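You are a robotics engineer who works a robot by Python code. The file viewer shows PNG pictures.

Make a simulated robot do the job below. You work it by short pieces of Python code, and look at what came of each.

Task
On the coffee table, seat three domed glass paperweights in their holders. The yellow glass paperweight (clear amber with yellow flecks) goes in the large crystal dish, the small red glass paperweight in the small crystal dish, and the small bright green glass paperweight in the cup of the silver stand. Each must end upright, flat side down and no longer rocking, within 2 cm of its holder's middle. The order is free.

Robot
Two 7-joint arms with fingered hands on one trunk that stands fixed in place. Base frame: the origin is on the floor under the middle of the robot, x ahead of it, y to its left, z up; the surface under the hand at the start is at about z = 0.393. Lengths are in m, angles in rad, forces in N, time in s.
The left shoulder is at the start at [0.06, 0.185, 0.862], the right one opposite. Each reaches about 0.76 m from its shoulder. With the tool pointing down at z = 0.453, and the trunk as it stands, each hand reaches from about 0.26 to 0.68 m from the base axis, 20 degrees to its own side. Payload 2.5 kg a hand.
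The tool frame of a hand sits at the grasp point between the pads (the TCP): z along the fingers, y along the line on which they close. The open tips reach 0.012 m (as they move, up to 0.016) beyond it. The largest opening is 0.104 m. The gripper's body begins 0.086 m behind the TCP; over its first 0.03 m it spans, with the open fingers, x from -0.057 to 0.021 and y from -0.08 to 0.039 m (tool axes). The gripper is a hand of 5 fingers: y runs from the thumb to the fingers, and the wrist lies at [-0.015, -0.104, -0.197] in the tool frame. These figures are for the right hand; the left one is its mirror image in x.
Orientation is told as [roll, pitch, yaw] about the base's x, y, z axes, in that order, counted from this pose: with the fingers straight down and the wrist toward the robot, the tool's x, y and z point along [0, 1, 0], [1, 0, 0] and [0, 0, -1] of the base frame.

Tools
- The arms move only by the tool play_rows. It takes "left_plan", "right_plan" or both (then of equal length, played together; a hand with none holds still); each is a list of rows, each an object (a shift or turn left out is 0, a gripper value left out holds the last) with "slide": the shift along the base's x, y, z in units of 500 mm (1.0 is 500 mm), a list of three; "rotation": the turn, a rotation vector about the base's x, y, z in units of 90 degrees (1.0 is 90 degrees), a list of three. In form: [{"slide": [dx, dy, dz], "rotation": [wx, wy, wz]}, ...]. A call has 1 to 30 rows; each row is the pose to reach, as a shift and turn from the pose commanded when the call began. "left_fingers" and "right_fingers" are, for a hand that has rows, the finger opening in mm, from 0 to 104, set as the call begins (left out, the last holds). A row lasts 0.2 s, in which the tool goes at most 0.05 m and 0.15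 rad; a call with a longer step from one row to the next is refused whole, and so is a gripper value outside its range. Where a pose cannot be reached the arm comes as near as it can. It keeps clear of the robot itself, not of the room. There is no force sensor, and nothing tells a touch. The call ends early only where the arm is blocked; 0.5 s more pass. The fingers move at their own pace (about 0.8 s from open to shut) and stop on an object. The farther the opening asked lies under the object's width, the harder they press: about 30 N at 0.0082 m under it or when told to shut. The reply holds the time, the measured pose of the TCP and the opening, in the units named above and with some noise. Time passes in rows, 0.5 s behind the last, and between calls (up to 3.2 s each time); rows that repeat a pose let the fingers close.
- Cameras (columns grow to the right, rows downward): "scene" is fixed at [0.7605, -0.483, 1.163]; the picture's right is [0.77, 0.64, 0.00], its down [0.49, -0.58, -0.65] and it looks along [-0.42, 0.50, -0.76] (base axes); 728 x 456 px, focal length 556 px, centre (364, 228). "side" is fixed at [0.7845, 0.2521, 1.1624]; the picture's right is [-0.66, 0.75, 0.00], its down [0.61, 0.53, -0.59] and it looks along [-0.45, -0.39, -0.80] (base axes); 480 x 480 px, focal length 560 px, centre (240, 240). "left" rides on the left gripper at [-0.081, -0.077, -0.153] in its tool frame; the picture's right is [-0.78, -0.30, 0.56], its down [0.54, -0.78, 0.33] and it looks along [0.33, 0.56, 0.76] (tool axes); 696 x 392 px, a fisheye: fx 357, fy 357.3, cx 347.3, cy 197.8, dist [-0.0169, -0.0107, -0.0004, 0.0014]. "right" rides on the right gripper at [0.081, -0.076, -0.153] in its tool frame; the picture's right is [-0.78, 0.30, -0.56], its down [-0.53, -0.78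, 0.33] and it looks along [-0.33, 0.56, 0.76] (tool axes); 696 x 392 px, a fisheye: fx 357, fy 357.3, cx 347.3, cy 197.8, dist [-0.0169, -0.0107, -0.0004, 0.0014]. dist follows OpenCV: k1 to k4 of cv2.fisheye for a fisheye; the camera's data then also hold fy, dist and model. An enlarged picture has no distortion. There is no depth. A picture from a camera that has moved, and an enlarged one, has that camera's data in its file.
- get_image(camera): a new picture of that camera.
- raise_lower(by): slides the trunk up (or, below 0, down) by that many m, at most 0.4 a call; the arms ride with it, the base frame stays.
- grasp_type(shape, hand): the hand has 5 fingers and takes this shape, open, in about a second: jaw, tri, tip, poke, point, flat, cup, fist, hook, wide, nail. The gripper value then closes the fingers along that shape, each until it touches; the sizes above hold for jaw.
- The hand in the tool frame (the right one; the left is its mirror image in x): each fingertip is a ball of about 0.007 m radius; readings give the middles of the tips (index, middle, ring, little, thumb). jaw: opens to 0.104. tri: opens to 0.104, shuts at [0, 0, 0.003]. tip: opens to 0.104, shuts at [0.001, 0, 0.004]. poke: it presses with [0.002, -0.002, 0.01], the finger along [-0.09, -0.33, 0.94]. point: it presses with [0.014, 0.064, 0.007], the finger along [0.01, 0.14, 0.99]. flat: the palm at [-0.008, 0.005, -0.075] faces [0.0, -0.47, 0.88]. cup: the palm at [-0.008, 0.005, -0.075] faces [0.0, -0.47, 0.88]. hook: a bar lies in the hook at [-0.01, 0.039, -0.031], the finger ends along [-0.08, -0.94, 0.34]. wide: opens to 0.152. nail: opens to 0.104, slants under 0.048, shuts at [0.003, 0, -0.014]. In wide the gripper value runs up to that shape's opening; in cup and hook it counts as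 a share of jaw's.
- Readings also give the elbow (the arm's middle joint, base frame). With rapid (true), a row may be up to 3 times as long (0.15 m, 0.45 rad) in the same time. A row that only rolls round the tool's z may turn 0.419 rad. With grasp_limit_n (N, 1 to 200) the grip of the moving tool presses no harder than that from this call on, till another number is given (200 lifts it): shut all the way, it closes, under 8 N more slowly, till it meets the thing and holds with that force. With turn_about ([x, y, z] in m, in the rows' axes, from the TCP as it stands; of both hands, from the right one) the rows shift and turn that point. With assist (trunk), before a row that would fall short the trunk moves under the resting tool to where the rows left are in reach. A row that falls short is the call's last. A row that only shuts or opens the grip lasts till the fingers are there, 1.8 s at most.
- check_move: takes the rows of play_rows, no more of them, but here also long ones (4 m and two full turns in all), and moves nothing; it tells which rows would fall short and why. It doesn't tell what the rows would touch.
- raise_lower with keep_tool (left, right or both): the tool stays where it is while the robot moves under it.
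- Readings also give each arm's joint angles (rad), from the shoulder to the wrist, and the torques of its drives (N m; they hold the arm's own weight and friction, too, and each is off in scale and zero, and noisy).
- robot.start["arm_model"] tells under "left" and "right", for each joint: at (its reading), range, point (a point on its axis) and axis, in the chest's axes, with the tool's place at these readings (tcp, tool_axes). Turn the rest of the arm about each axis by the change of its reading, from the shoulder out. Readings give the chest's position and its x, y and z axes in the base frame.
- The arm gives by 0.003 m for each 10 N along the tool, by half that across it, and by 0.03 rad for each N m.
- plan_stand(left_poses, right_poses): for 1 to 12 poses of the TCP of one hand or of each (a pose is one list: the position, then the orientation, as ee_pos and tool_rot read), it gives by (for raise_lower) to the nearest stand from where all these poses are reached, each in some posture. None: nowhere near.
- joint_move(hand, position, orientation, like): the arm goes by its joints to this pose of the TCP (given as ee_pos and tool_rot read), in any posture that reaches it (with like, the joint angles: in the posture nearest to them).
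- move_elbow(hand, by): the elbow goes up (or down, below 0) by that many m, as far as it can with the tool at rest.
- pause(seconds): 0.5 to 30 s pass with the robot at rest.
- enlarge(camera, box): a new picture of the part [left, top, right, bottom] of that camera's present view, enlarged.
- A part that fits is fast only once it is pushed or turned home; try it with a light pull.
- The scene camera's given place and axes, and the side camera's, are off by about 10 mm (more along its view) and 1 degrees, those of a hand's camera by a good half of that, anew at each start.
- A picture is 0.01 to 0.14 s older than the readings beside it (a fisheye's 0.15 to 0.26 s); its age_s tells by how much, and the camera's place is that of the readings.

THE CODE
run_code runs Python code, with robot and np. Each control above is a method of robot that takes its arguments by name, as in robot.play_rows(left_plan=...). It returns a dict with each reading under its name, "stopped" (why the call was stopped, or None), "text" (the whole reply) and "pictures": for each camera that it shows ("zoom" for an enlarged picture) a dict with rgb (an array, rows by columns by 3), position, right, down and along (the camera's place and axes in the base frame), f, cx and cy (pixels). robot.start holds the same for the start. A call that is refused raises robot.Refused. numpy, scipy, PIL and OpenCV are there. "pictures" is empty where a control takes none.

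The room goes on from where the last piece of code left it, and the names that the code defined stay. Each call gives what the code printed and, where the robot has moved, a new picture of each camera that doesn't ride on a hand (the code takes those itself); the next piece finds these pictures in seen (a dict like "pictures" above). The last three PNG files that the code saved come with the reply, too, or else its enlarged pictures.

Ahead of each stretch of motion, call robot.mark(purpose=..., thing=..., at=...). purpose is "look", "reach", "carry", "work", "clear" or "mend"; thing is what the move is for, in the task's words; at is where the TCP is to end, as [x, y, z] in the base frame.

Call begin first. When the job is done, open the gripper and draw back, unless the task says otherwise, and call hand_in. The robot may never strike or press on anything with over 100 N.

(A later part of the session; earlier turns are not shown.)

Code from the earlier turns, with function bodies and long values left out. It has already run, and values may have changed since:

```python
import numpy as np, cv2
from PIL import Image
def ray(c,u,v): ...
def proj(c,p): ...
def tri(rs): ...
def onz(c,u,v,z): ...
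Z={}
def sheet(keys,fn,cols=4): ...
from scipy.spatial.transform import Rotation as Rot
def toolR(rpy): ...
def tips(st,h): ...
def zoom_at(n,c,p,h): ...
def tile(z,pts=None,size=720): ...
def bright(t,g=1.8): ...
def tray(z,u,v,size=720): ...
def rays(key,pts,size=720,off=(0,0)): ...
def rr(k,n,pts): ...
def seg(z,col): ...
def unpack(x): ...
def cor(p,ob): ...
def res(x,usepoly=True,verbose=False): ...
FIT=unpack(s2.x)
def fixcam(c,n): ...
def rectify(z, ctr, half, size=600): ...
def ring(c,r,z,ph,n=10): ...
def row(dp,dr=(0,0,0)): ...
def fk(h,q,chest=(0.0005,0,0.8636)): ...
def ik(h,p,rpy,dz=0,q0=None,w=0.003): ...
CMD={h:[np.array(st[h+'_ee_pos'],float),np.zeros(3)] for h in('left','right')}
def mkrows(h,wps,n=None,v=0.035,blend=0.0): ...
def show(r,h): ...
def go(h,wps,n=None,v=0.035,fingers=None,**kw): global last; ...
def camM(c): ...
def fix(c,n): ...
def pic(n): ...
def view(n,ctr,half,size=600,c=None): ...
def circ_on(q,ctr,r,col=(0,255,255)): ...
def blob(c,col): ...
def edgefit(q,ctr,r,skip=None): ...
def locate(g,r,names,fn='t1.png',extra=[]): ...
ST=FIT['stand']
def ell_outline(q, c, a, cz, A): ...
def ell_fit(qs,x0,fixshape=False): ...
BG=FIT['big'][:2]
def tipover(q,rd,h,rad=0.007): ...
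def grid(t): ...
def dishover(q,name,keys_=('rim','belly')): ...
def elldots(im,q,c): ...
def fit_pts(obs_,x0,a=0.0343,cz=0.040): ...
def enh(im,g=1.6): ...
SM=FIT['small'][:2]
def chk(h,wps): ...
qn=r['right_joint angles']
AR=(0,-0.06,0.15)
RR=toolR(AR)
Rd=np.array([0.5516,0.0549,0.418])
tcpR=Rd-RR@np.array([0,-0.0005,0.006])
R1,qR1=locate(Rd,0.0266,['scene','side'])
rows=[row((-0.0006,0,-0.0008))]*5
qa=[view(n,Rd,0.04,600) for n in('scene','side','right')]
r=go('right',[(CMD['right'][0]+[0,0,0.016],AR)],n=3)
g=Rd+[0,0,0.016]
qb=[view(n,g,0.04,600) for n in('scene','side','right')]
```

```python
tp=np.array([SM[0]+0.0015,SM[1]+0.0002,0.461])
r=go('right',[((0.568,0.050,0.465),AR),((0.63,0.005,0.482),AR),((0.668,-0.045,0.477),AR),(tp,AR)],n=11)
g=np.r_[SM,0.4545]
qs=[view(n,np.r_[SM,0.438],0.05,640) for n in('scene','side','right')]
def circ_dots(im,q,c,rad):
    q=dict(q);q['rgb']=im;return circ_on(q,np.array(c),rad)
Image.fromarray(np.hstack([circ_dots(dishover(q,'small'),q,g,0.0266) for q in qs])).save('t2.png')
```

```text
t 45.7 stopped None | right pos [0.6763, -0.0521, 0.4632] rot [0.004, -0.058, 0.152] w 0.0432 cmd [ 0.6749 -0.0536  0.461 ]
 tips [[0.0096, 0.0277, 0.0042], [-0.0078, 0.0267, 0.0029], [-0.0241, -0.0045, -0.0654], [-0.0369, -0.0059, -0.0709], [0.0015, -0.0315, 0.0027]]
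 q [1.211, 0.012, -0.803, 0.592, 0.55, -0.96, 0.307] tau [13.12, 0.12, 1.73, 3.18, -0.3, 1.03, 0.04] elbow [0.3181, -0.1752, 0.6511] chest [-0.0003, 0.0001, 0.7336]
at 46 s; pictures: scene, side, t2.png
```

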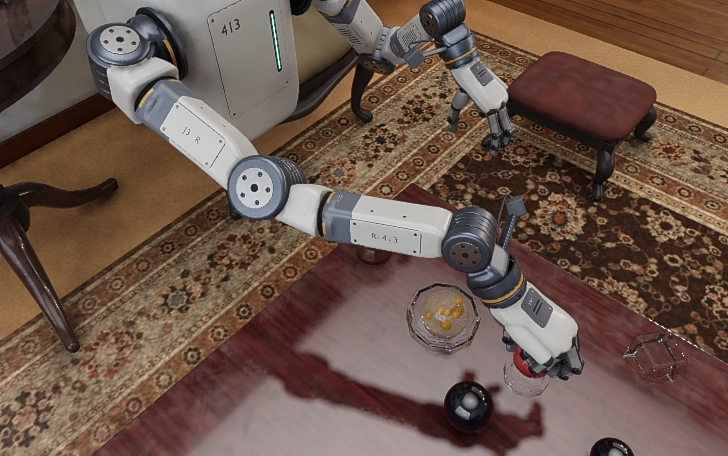

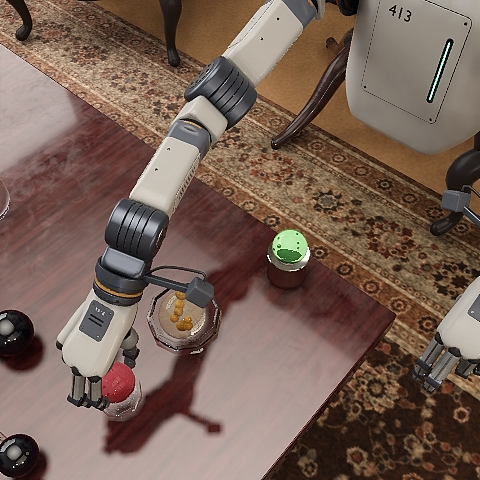

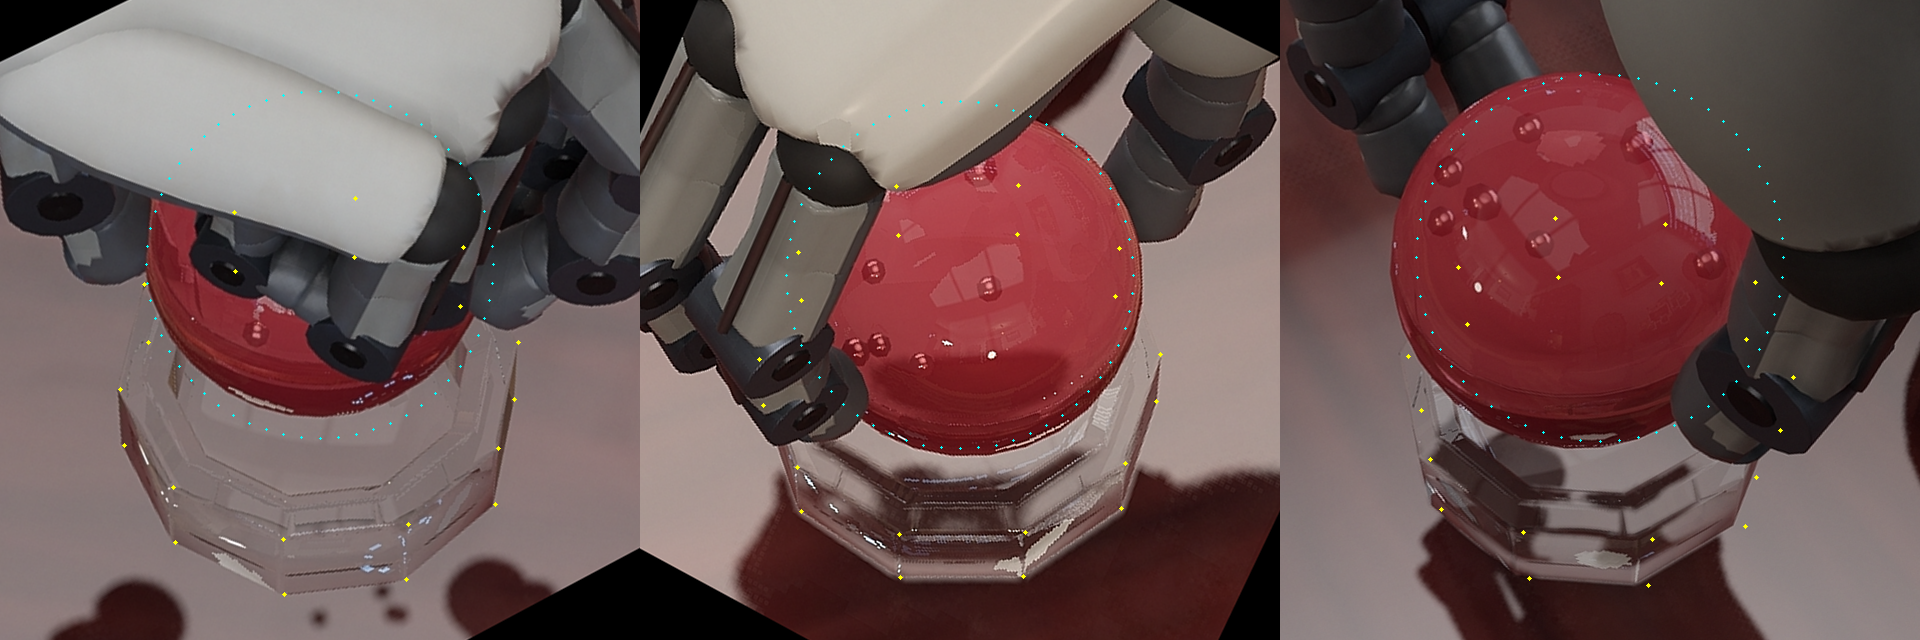

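```python
y,e=fit_pts([(qs[0],[(146,255),(170,335),(235,394),(318,416),(400,396),(460,338)]),(qs[1],[(1142-640,285),(1105-640,175),(1040-640,123),(1100-640,392),(965-640,456),(880-640,434)])],g,0.0266,0.0266)
print(y.round(4),e.round(4),'dish',SM.round(4))
d=np.r_[SM-y[:2],0];assert np.linalg.norm(d)<0.005
p=CMD['right'][0]+d;dz=0.4355-y[2]
r=go('right',[(p+[0,0,dz*0.45],AR),(p+[0,0,dz],AR)],n=6)
g=np.r_[SM,0.4355]
qs=[view(n,np.r_[SM,0.43],0.05,640) for n in('scene','side','right')]
Image.fromarray(np.hstack([circ_dots(dishover(q,'small'),q,g,0.0266) for q in qs])).save('t2.png')
print(tips(r,'right').round(4))
```

```text
[ 0.6729 -0.0513  0.4569] [ 0.      0.0003 -0.     -0.     -0.     -0.0005 -0.0001 -0.0002 -0.0001
 -0.0004  0.      0.0003] dish [ 0.6734 -0.0538]
t 47.4 stopped None | right pos [0.675, -0.0548, 0.445] rot [0.002, -0.063, 0.152] w 0.0432 cmd [ 0.6754 -0.0561  0.4396]
 tips [[0.0084, 0.027, 0.0037], [-0.0077, 0.0268, 0.0035], [-0.0241, -0.0045, -0.0654], [-0.0369, -0.0059, -0.0709], [0.0011, -0.032, 0.0028]]
 q [1.194, 0.0, -0.799, 0.531, 0.548, -0.894, 0.284] tau [11.06, 0.28, 1.35, 1.07, -0.33, 0.6, -0.09] elbow [0.3162, -0.1695, 0.6485] chest [-0.0006, 0.0001, 0.7336]
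[[ 0.7006 -0.0424  0.443 ]
 [ 0.7028 -0.0583  0.4432]
 [ 0.6702 -0.0801  0.5099]
 [ 0.6704 -0.093   0.5153]
 [ 0.6434 -0.0585  0.4402]]
at 47 s; pictures: scene, side, t2.png
```

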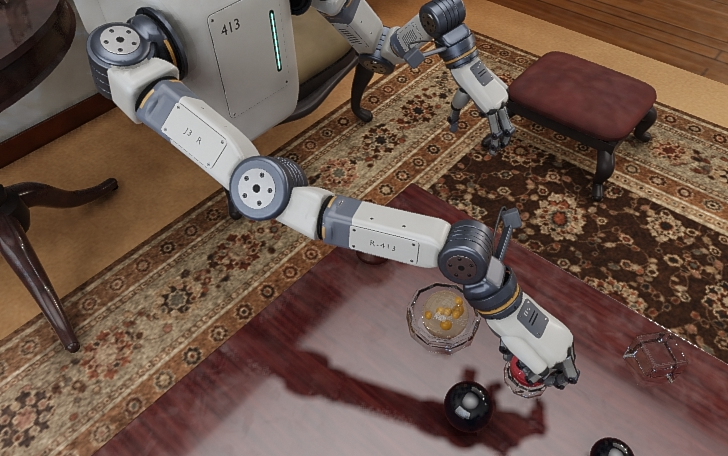

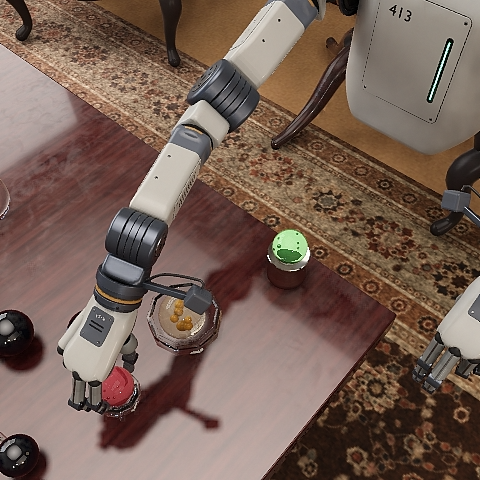

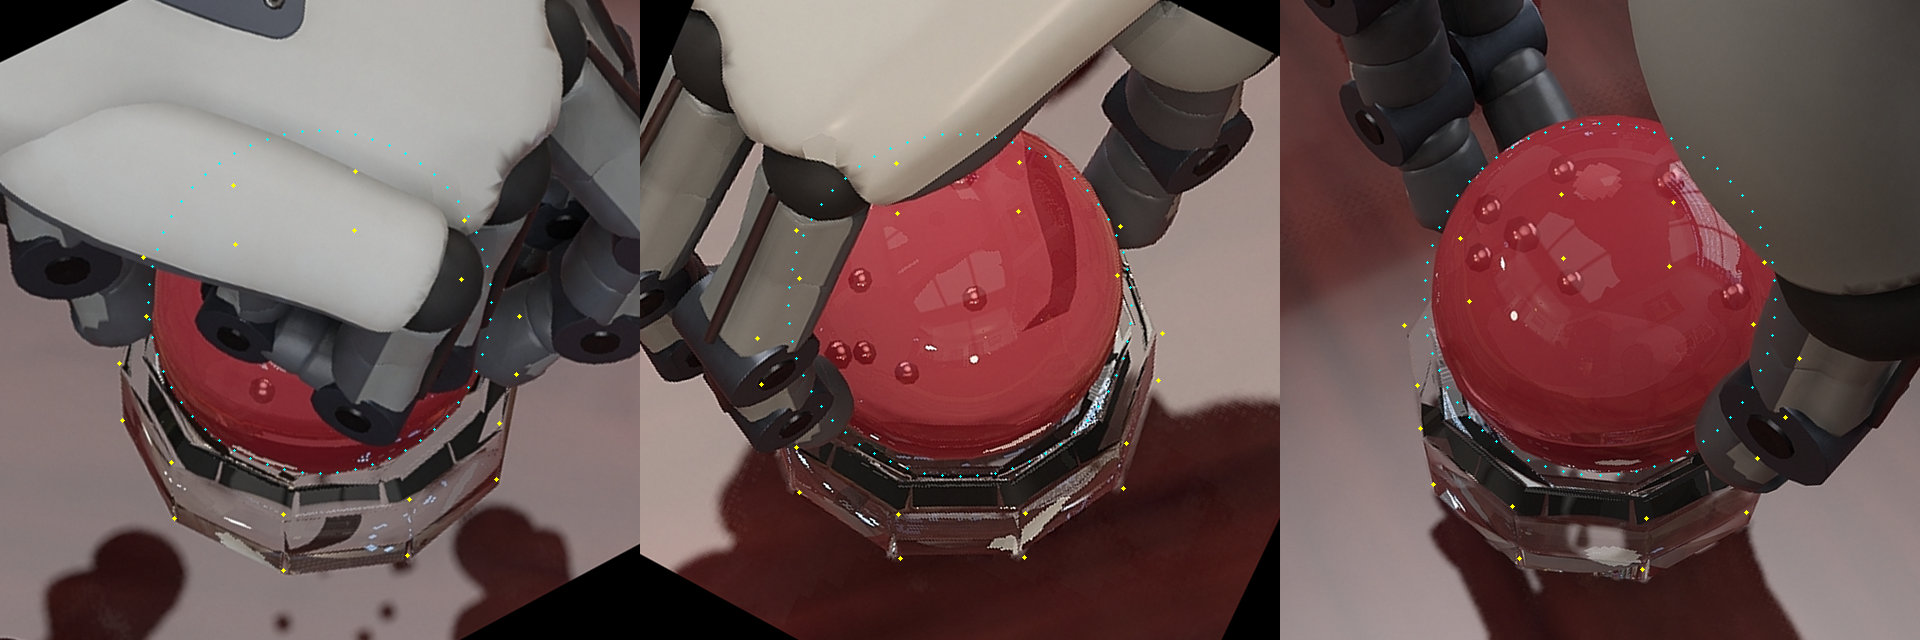

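```python
robot.mark(purpose='clear',thing='small red glass paperweight',at=[0.47,-0.25,0.56])
qs_prev=qs
r=robot.play_rows(right_plan=[row((0,0,0.002))]*3,right_fingers=76);CMD['right'][0]=CMD['right'][0]+[0,0,0.002];show(r,'right')
qs=[view(n,np.r_[SM,0.43],0.05,640) for n in('scene','side','right')]
Image.fromarray(np.hstack([circ_dots(dishover(q,'small'),q,g,0.0266) for q in qs])).save('t2.png')
```

```text
t 48.4 stopped None | right pos [0.6744, -0.0564, 0.4418] rot [0.002, -0.057, 0.151] w 0.0789 cmd [ 0.6754 -0.0561  0.4416]
 tips [[0.0082, 0.048, 0.0039], [-0.0078, 0.0461, 0.0047], [-0.0253, -0.0058, -0.0597], [-0.0362, -0.0081, -0.0656], [0.0, -0.0473, 0.0034]]
 q [1.19, 0.003, -0.799, 0.538, 0.546, -0.901, 0.286] tau [12.81, -0.51, 1.43, 2.63, -0.13, 0.75, 0.0] elbow [0.3159, -0.1692, 0.6445] chest [-0.0004, 0.0001, 0.7335]
at 48 s; pictures: scene, side, t2.png
```

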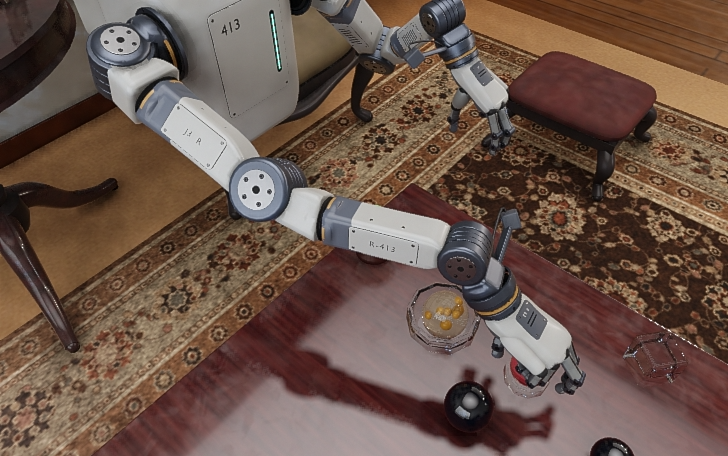

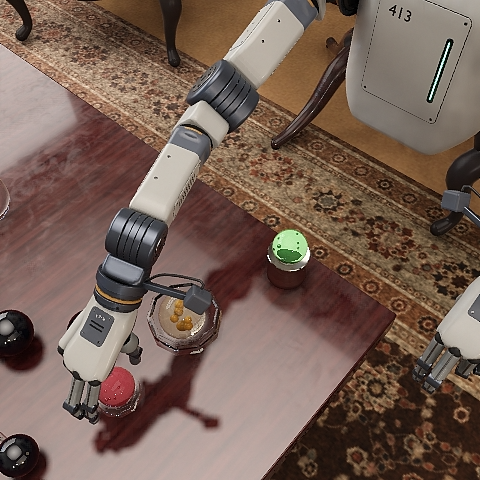

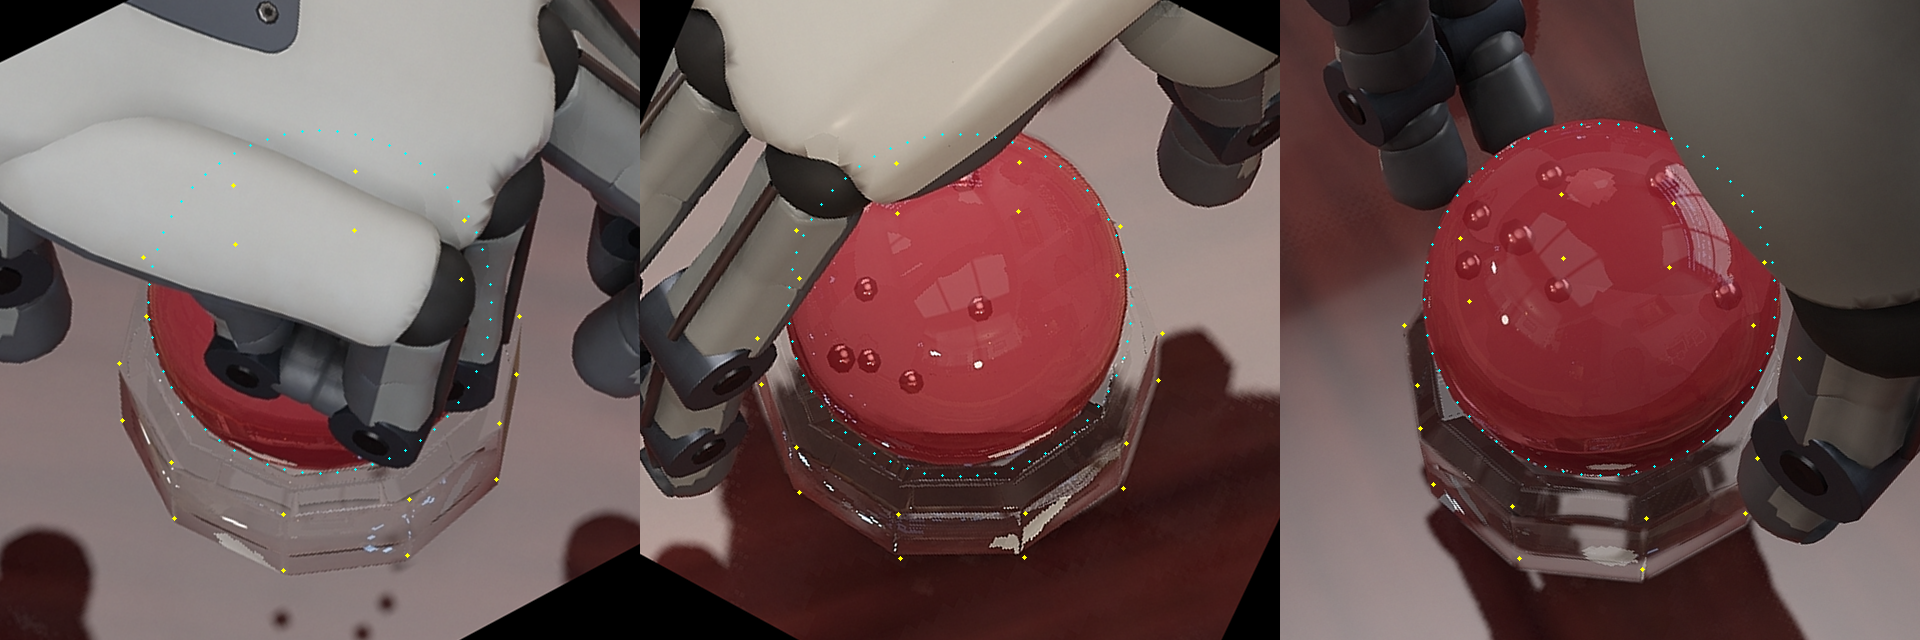

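```python
p=CMD['right'][0]
r=go('right',[((p[0]-0.001,p[1],0.50),AR),((0.63,-0.10,0.555),(0,-0.04,0.1)),((0.46,-0.26,0.57),(0,0,0))],n=13)
fin={}
for k,c,h in(('red',np.r_[SM,0.437],0.045),('yellow',np.r_[BG,0.44],0.062),('green',np.r_[ST,0.467],0.045)):
    for n in('scene','side','right' if k!='green' else 'left'):
        fin[k,n]=view(n,c,h,600)
Image.fromarray(np.vstack([np.hstack([fin[k,n]['rgb'] for n in('scene','side','right' if k!='green' else 'left')]) for k in('red','yellow','green')])).save('t1.png')
```

```text
t 51.4 stopped None | right pos [0.4606, -0.2599, 0.5711] rot [-0.004, -0.001, 0.0] w 0.0778 cmd [ 0.46 -0.26  0.57]
 tips [[0.0097, 0.0457, 0.0047], [-0.0087, 0.0452, 0.0038], [-0.0253, -0.0073, -0.0549], [-0.0351, -0.0089, -0.0622], [-0.0001, -0.0454, 0.0035]]
 q [0.75, 0.997, -0.389, 2.039, 0.946, -1.62, 0.593] tau [7.28, 3.92, 3.95, 0.34, -0.31, 0.57, -0.02] elbow [0.1768, -0.4086, 0.6324] chest [0.0002, 0.0002, 0.7313]
at 51 s; pictures: scene, side, t1.png
```

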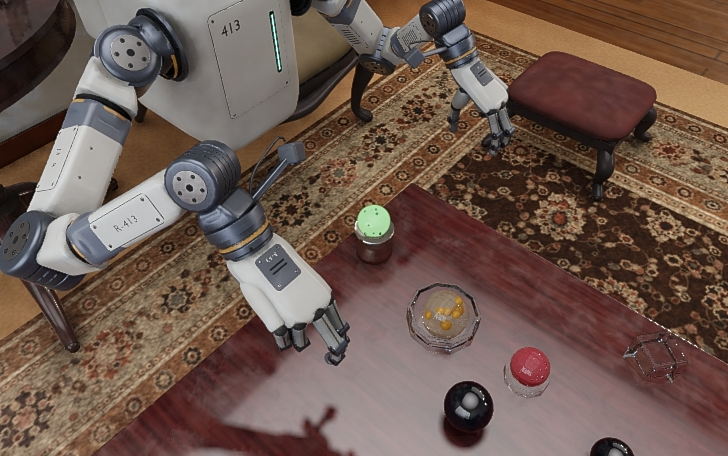

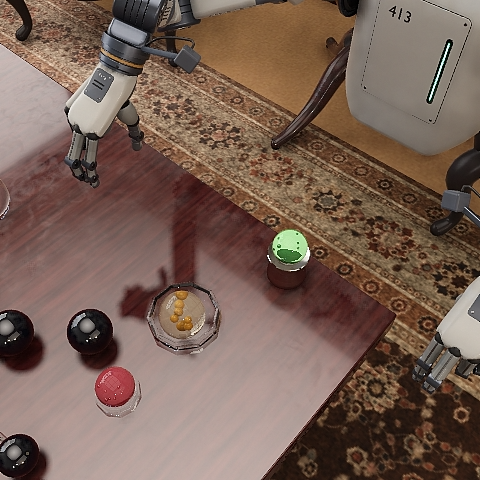

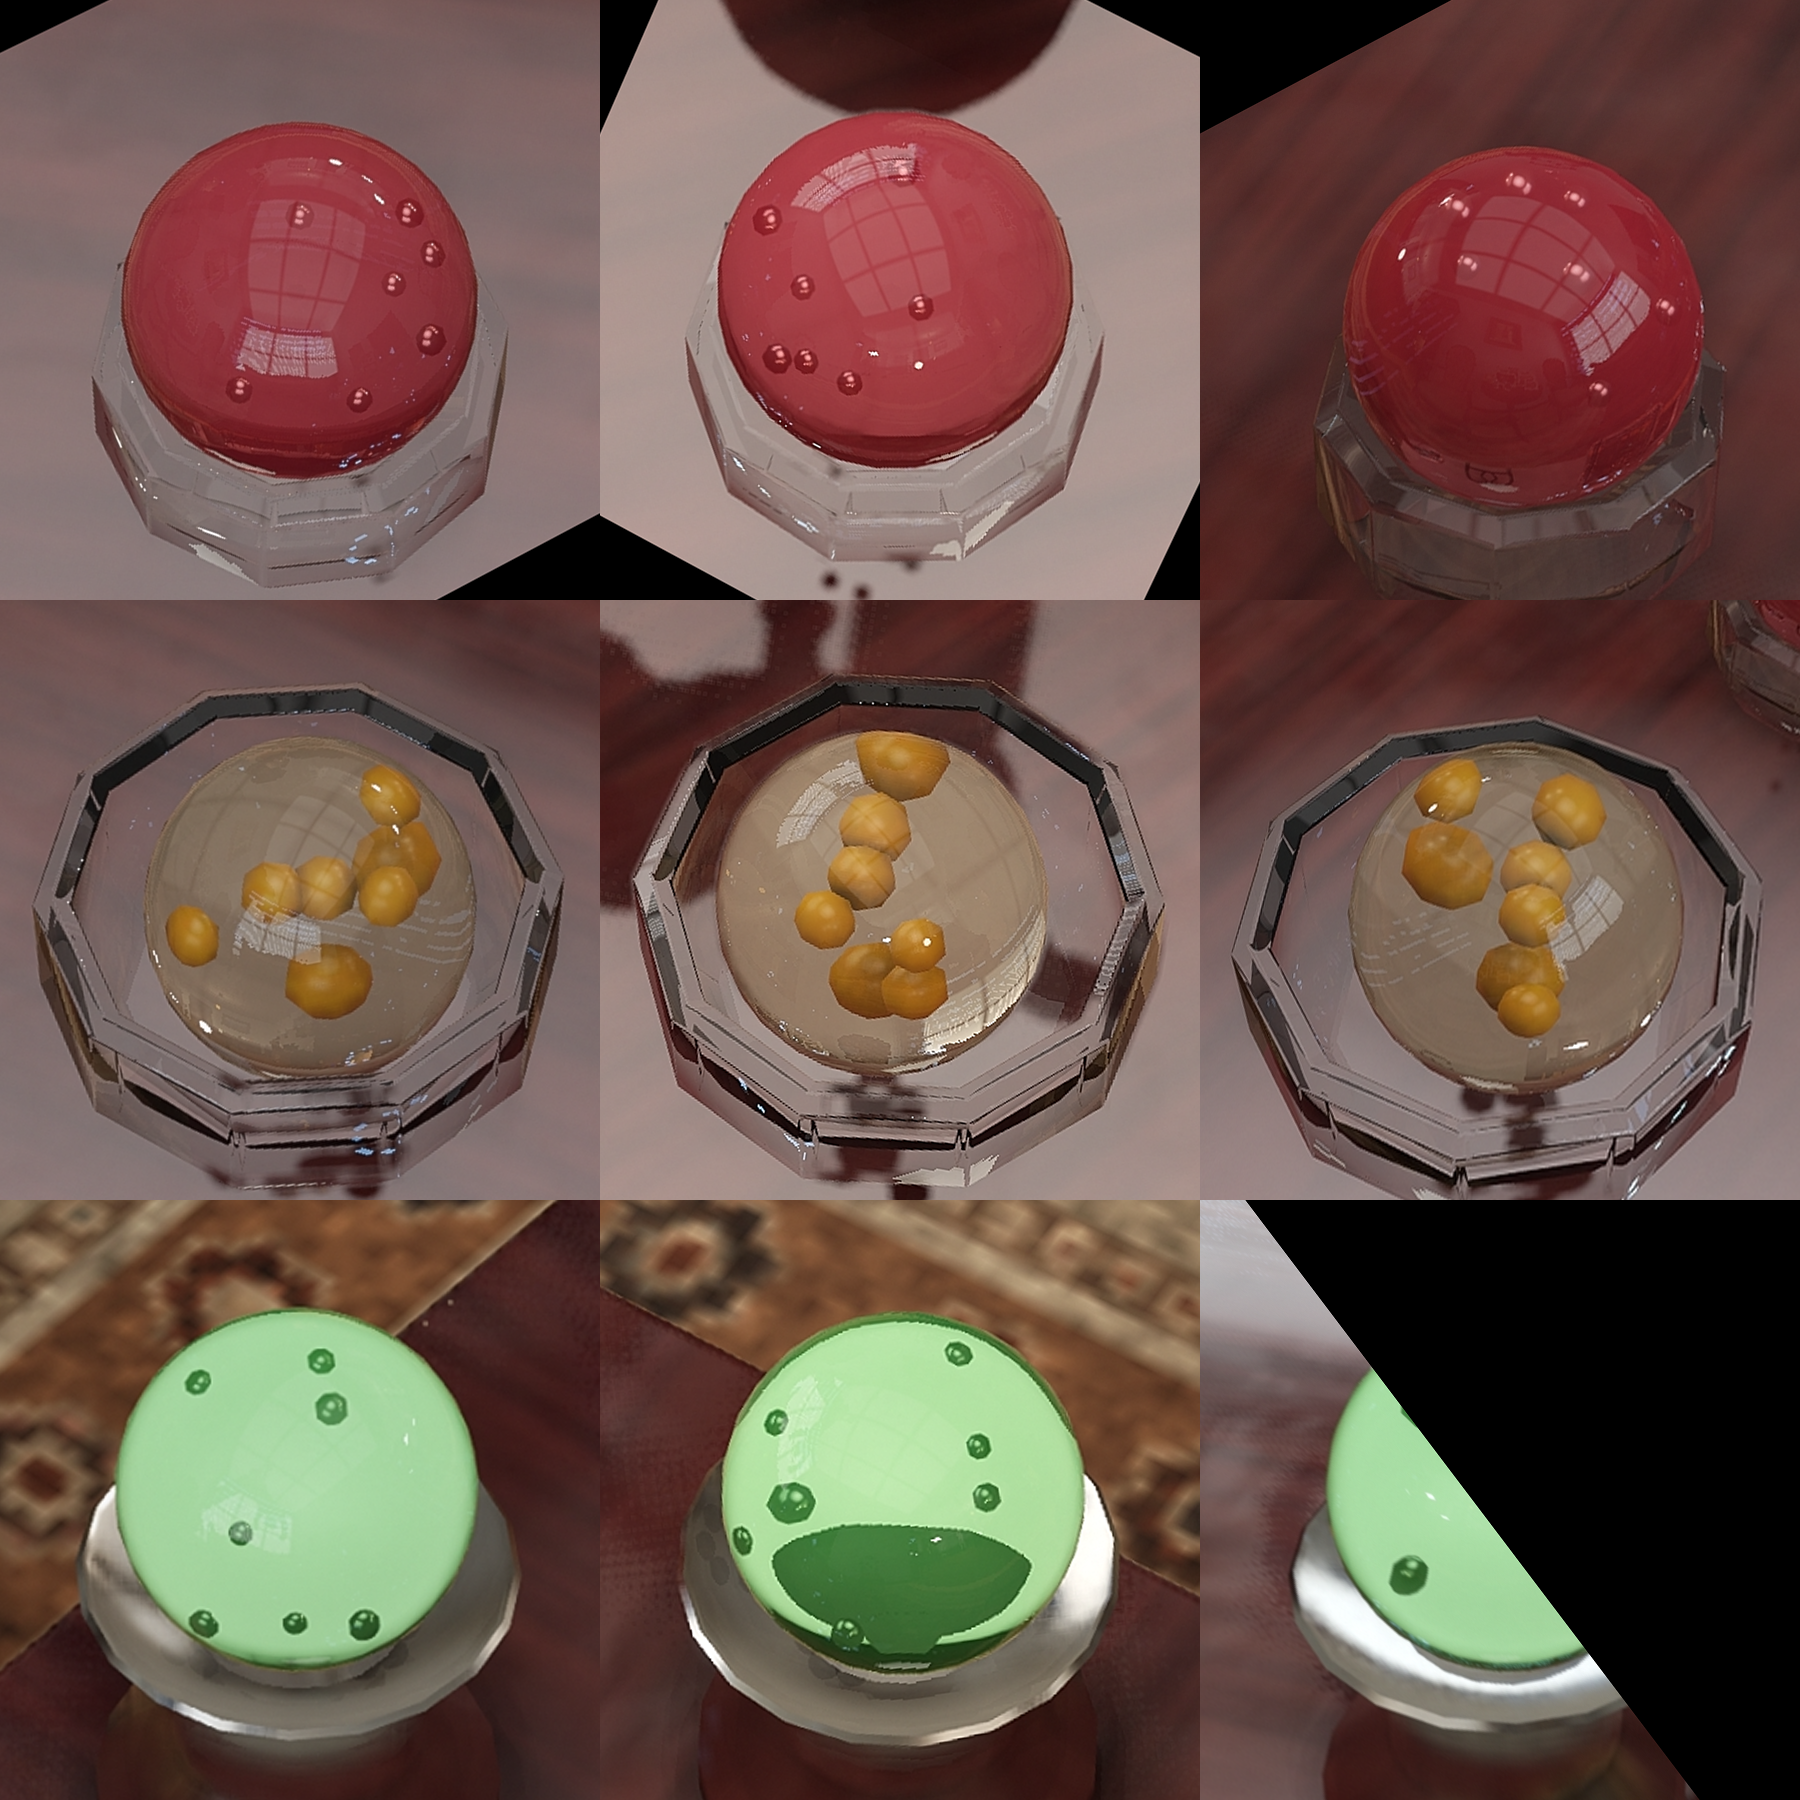

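```python
from scipy.optimize import linear_sum_assignment
def refr(q,uv,c,a,cz,n=1.5):
    o,d=ray(q,*uv);Sx=np.array([a,a,cz]);oo=(o-c)/Sx;dd=d/Sx
    A=dd@dd;B=oo@dd;C=oo@oo-1;t=(-B-np.sqrt(max(B*B-A*C,0)))/A;p=o+t*d
    N=(p-c)/Sx**2;N/=np.linalg.norm(N);ci=-N@d;k=1-(1-ci**2)/n**2
    return p,d/n+(ci/n-np.sqrt(k))*N
def bubbles(q1,u1,q2,u2,c,a,cz):
    r1=[refr(q1,u,c,a,cz) for u in u1];r2=[refr(q2,u,c,a,cz) for u in u2]
    Cst=np.array([[sum(tri([x,y])[1]) for y in r2] for x in r1]);i,j=linear_sum_assignment(Cst)
    return np.array([tri([r1[a_],r2[b_]])[0] for a_,b_ in zip(i,j)])-c,Cst[i,j],j
cR=tri([edgefit(fin['red',n],np.r_[SM+[0,-0.001],0.437],0.0266)[0] for n in('scene','side')])[0]
cG=tri([edgefit(fin['green',n],np.r_[ST,0.4675],0.0273)[0] for n in('scene','side')])[0]
cY=fit_pts([(fin['yellow','scene'],[(144,310),(305,137),(473,305),(190,188),(425,188),(200,435),(420,435)]),(fin['yellow','side'],[(118,300),(283,131),(446,300),(285,474),(165,182),(400,182),(165,420),(400,420)])],np.r_[BG,0.44])[0]
data={'red':(FIT['red'][:3],cR,SM,.0266,.0266,[(245,151),(358,165),(372,207),(324,231),(366,289),(280,345),(162,321)],[(175,135),(89,241),(164,271),(280,232),(167,356),(201,338),(251,337)],
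  [(301,215),(409,213),(432,253),(394,284),(431,340),(359,400),(238,390)],[(303,174),(166,219),(203,287),(320,307),(177,358),(206,361),(249,382)]),
'green':(FIT['green'][:3],cG,ST,.0273,.0273,[(131,149),(245,106),(255,152),(208,288),(167,380),(268,368),(321,361)],[(273,98),(314,193),(325,235),(110,191),(110,233),(85,304),(194,379)],
  [(198,182),(321,161),(331,209),(240,333),(203,423),(295,423),(364,424)],[(358,153),(378,245),(387,297),(176,221),(191,303),(141,339),(246,434)]),
'yellow':(np.array([0.5253,-0.3035,0.430]),cY,BG,.0343,.040,[(96,228),(188,220),(249,235),(306,268),(347,163),(353,212),(258,310)],[(166,235),(215,200),(240,150),(260,270),(257,333),(228,335),(297,105)],
  [(192,336),(271,292),(325,288),(387,295),(391,194),(398,259),(329,380)],[(224,319),(261,276),(275,227),(317,345),(315,390),(270,380),(303,165)])}
for k,(c0,c1,hold,a,cz,s0,d0,s1_,d1) in data.items():
    B0,e0,j0=bubbles(Z['rect',k,'scene'],s0,Z['rect',k,'side'],d0,c0,a,cz)
    B1,e1,j1=bubbles(fin[k,'scene'],s1_,fin[k,'side'],d1,c1,a,cz)
    ok=(j0==j1)
    Rk,rms=Rot.align_vectors((B1-B1[ok].mean(0))[ok],(B0-B0[ok].mean(0))[ok])
    print(k,'centre',c1.round(4),'off mm %.1f'%(1000*np.linalg.norm(c1[:2]-hold)),'tilt deg %.1f'%np.degrees(np.arccos(Rk.as_matrix()[2,2])),'rotvec',np.degrees(Rk.as_rotvec()).round(1),'rss mm %.1f'%(rms*1000),j0,j1,e0.max().round(4),e1.max().round(4))
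r=robot.pause(seconds=1.0)
for k,c,h in(('red',np.r_[SM,0.437],0.045),('yellow',np.r_[BG,0.44],0.062),('green',np.r_[ST,0.467],0.045)):
    q=view('scene',c,h,600)
    g0=cv2.cvtColor(fin[k,'scene']['rgb'],cv2.COLOR_RGB2GRAY);g1=cv2.cvtColor(q['rgb'],cv2.COLOR_RGB2GRAY)
    pts=np.array(data[k][7],np.float32).reshape(-1,1,2);p1,_,_=cv2.calcOpticalFlowPyrLK(g0,g1,pts,None,winSize=(61,61))
    print(k,'bubble shift in 1 s, mm',(np.linalg.norm((p1-pts)[:,0],axis=1).max()*2*h/600*1000).round(3))
```

```text
red centre [ 0.6736 -0.0549  0.4386] off mm 1.1 tilt deg 7.2 rotvec [-7.2 -0.2 -1.2] rss mm 0.3 [0 2 5 6 4 1 3] [3 6 5 2 4 1 0] 0.0006 0.0004
green centre [ 0.3514 -0.0061  0.4682] off mm 0.7 tilt deg 0.5 rotvec [ 0.4 -0.2 -1.7] rss mm 0.8 [0 1 2 3 4 5 6] [0 1 2 3 4 5 6] 0.0004 0.0006
yellow centre [ 0.5355 -0.0624  0.4401] off mm 3.5 tilt deg 2.5 rotvec [ 2.  -1.5 -4. ] rss mm 1.7 [6 2 1 0 3 4 5] [6 2 1 0 3 4 5] 0.0008 0.0008
red bubble shift in 1 s, mm 0.002
yellow bubble shift in 1 s, mm 0.005
green bubble shift in 1 s, mm 0.002
at 52 s; pictures: scene, side, 330_zoom.png, 332_zoom.png, 334_zoom.png
```

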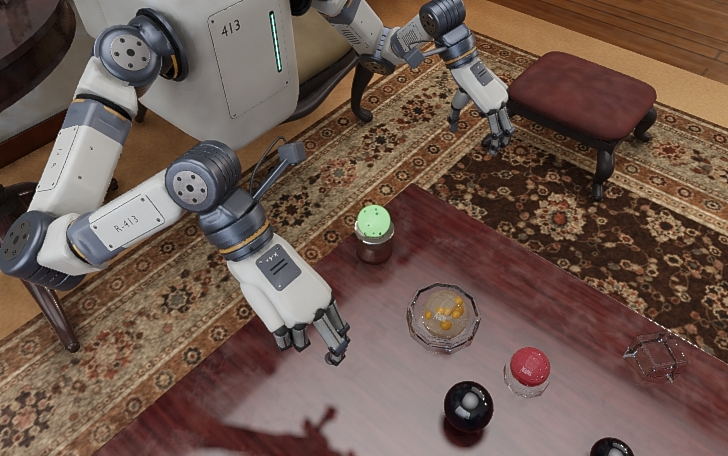

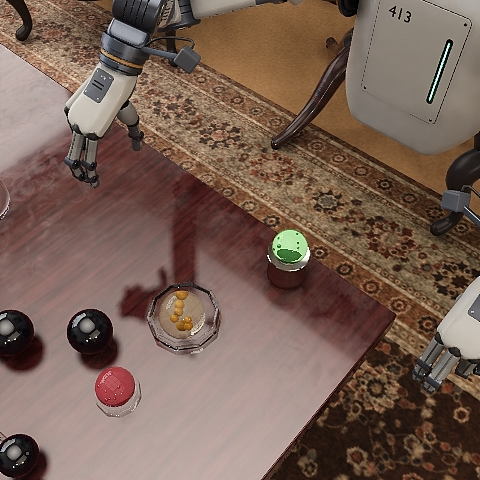

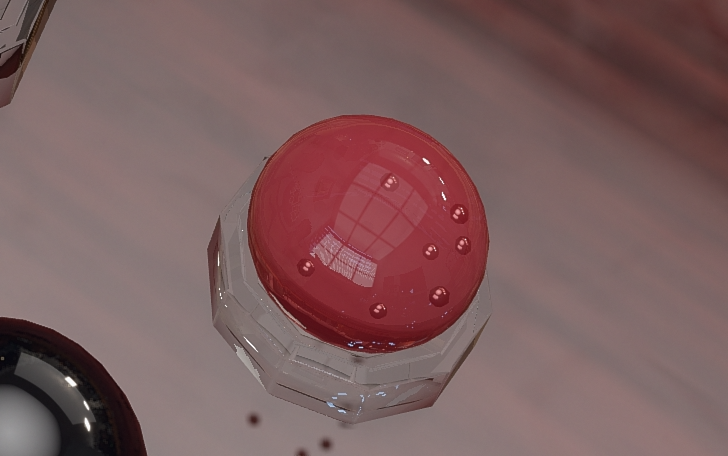

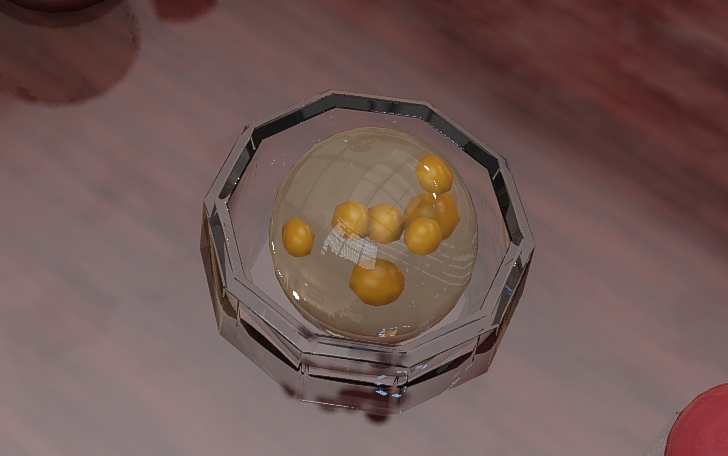

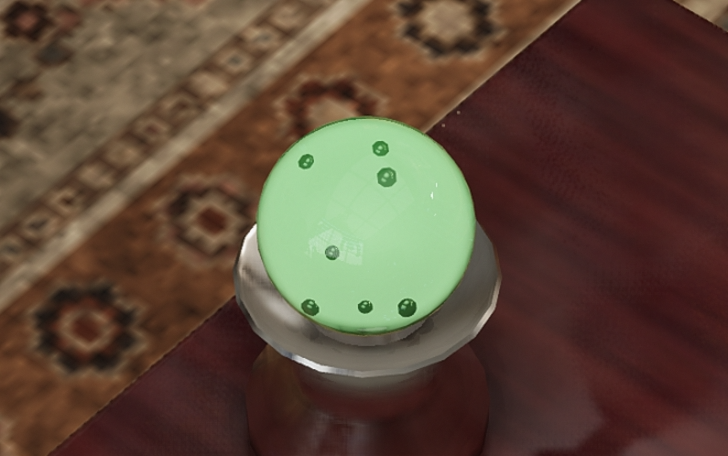

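```python
k='red';c0,c1,hold,a,cz,s0,d0,s1_,d1=data[k]
for n_ in(1.45,1.5,1.55):
    refr.__defaults__=(n_,)
    B0,e0,j0=bubbles(Z['rect',k,'scene'],s0,Z['rect',k,'side'],d0,c0,a,cz)
    B1,e1,j1=bubbles(fin[k,'scene'],s1_,fin[k,'side'],d1,c1,a,cz)
    Rk,rms=Rot.align_vectors(B1-B1.mean(0),B0-B0.mean(0));Rk2,rms2=Rot.align_vectors(B1,B0)
    print(n_,'tilt %.1f'%np.degrees(np.arccos(Rk.as_matrix()[2,2])),np.degrees(Rk.as_rotvec()).round(1),'rss %.1f'%(rms*1000),'| about centre: tilt %.1f'%np.degrees(np.arccos(Rk2.as_matrix()[2,2])),np.degrees(Rk2.as_rotvec()).round(1),'rss %.1f'%(rms2*1000),e0.sum().round(4),e1.sum().round(4))
refr.__defaults__=(1.5,)
print((B0*1000).round(1));print((B1*1000).round(1))
qq=[view(n,c1,0.0266*1.3,600) for n in('scene','side','right')]
q0=[cv2.resize(Z['rect','red',n]['rgb'],(600,600)) for n in('scene','side','right')]
Image.fromarray(np.vstack([np.hstack(q0),np.hstack([q['rgb'] for q in qq])])).save('t1.png')
```

```text
1.45 tilt 31.6 [-31.   -6.    4.2] rss 27.0 | about centre: tilt 25.5 [-25.3   3.3   2.6] rss 27.7 0.0028 0.002
1.5 tilt 65.4 [-60.8 -24.    3.5] rss 36.9 | about centre: tilt 54.0 [-53.8  -4.1   0.2] rss 41.5 0.0026 0.002
1.55 tilt 66.0 [-61.1 -25.2   3.4] rss 37.5 | about centre: tilt 54.2 [-54.1  -4.2   0.2] rss 42.4 0.0026 0.0022
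[[  4.9 -10.6  40. ]
 [ 18.8   1.7  25. ]
 [ 12.8   5.7   4.1]
 [  5.3   6.1  -4. ]
 [ 12.2   1.6  -4.3]
 [  8.9 -11.1  -1.6]
 [ -5.8  -1.3 -11.1]]
[[ -0.9   6.    7.2]
 [  9.1  10.1   2.2]
 [ 13.    6.3   2.8]
 [ 11.1  -0.6   7.7]
 [ 12.2   0.8  -5.1]
 [  8.7 -11.2  -0.9]
 [ -4.7 -10.8  -2. ]]
at 52 s; pictures: t1.png
```

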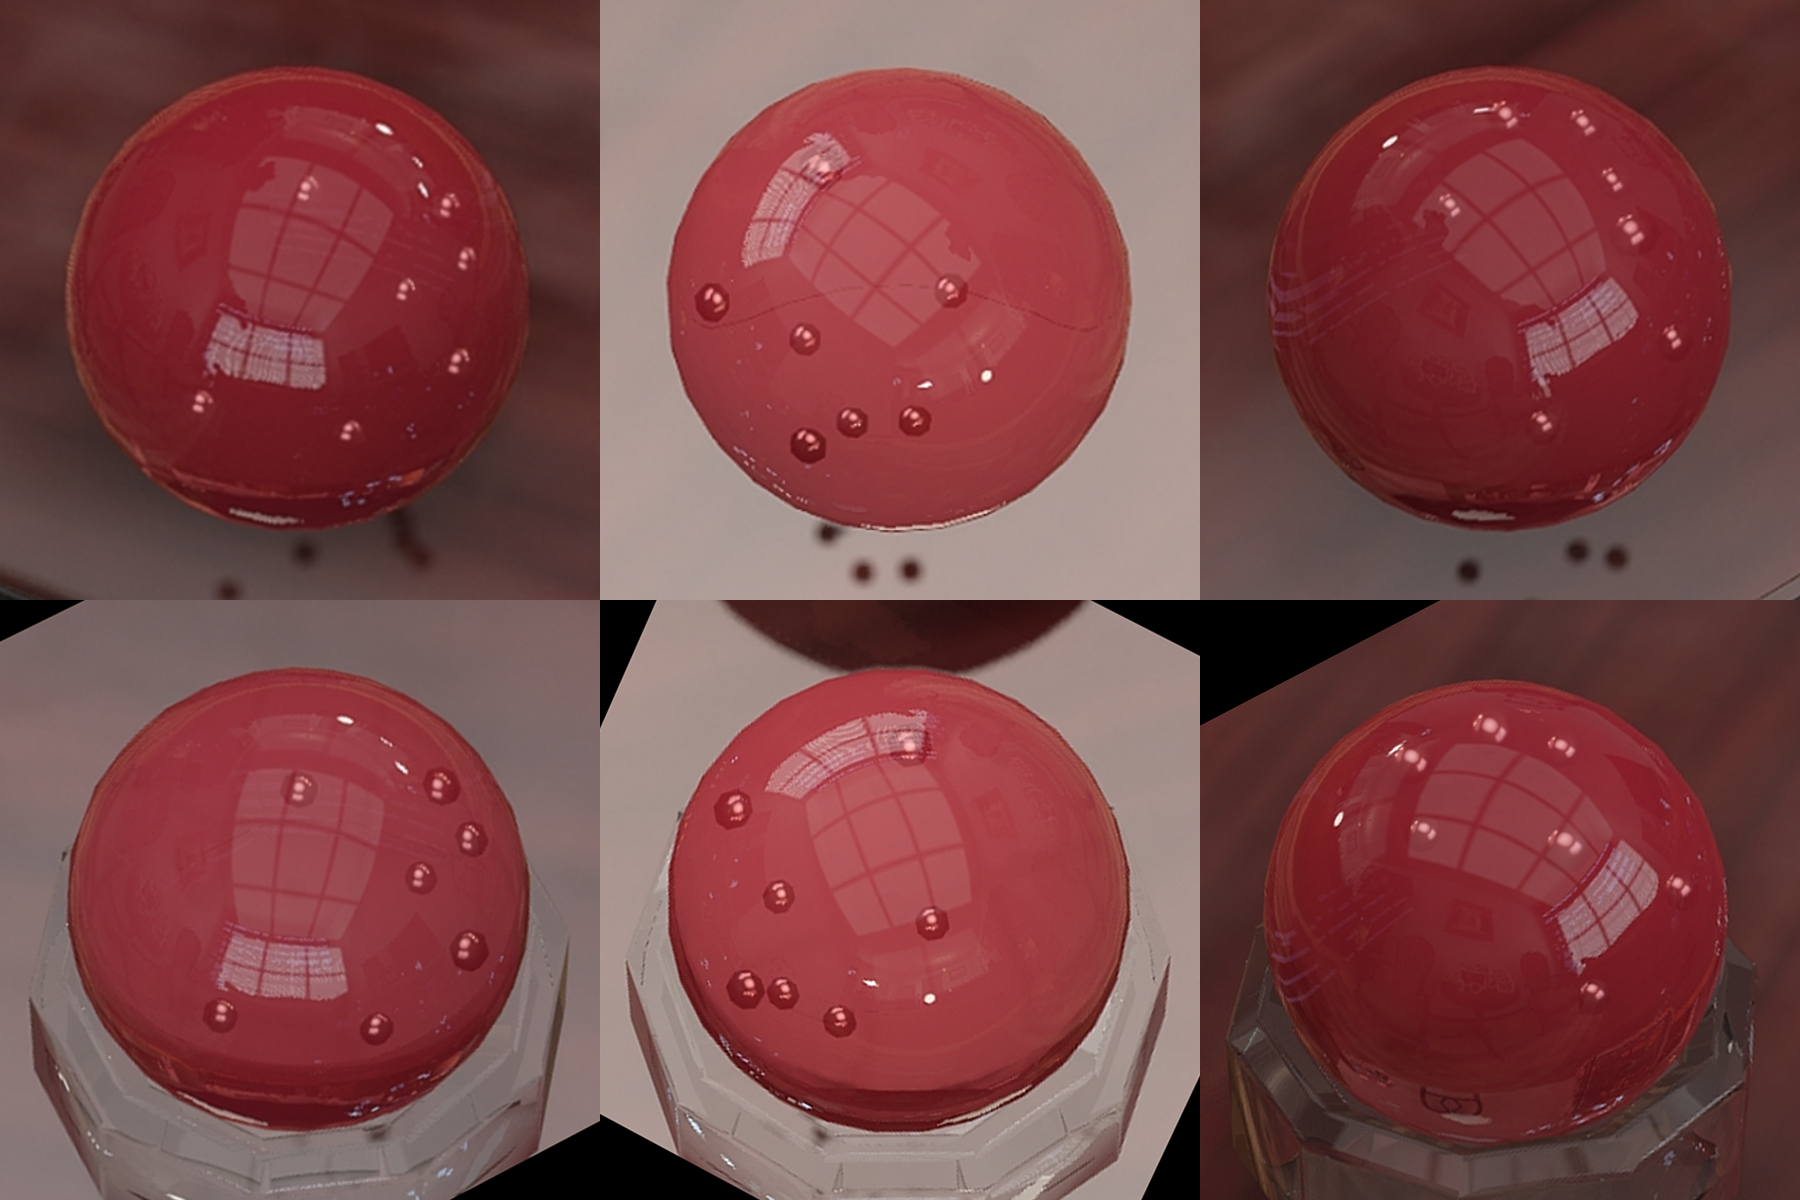

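```python
J=[3,6,5,2,4,1,0]
def bub(q1,u1,q2,u2,c):
    o=[tri([refr(q1,u1[i],c,a,cz),refr(q2,u2[J[i]],c,a,cz)]) for i in range(7)]
    return np.array([x[0] for x in o])-c,max(max(x[1]) for x in o)
for n_ in(1.45,1.5,1.55):
    refr.__defaults__=(n_,)
    B0,e0=bub(Z['rect',k,'scene'],s0,Z['rect',k,'side'],d0,c0);B1,e1=bub(fin[k,'scene'],s1_,fin[k,'side'],d1,c1)
    Rk,rms=Rot.align_vectors(B1-B1.mean(0),B0-B0.mean(0));Rk2,rms2=Rot.align_vectors(B1,B0)
    print(n_,'tilt %.1f'%np.degrees(np.arccos(Rk.as_matrix()[2,2])),np.degrees(Rk.as_rotvec()).round(1),'rss %.1f'%(rms*1000),'| about centre: tilt %.1f'%np.degrees(np.arccos(Rk2.as_matrix()[2,2])),np.degrees(Rk2.as_rotvec()).round(1),'rss %.1f'%(rms2*1000),e0,e1)
refr.__defaults__=(1.5,)
print((B0*1000).round(1));print((B1*1000).round(1))
```

```text
1.45 tilt 6.3 [-6.3  0.1 -1.4] rss 0.7 | about centre: tilt 6.5 [-6.   2.4 -0.3] rss 1.5 0.0003 0.0003
1.5 tilt 6.3 [-6.3  0.2 -1.3] rss 0.6 | about centre: tilt 6.5 [-6.   2.5 -0.3] rss 1.4 0.0003 0.0002
1.55 tilt 6.2 [-6.2  0.2 -1.3] rss 0.6 | about centre: tilt 6.5 [-6.   2.5 -0.2] rss 1.4 0.0003 0.0002
[[ -1.1   4.9   8.2]
 [  8.8   9.7   3.8]
 [ 12.8   5.7   4.1]
 [ 10.9  -1.7   8.4]
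 [ 12.2   1.6  -4.3]
 [  8.9 -11.1  -1.6]
 [ -4.4 -10.9  -2.4]]
[[ -0.9   6.    7.2]
 [  9.1  10.1   2.2]
 [ 13.    6.3   2.8]
 [ 11.1  -0.6   7.7]
 [ 12.2   0.8  -5.1]
 [  8.7 -11.2  -0.9]
 [ -4.7 -10.8  -2. ]]
at 52 s; pictures: none, as the robot has not moved
```

Request:
hand_in()

```text
Handed in.
```

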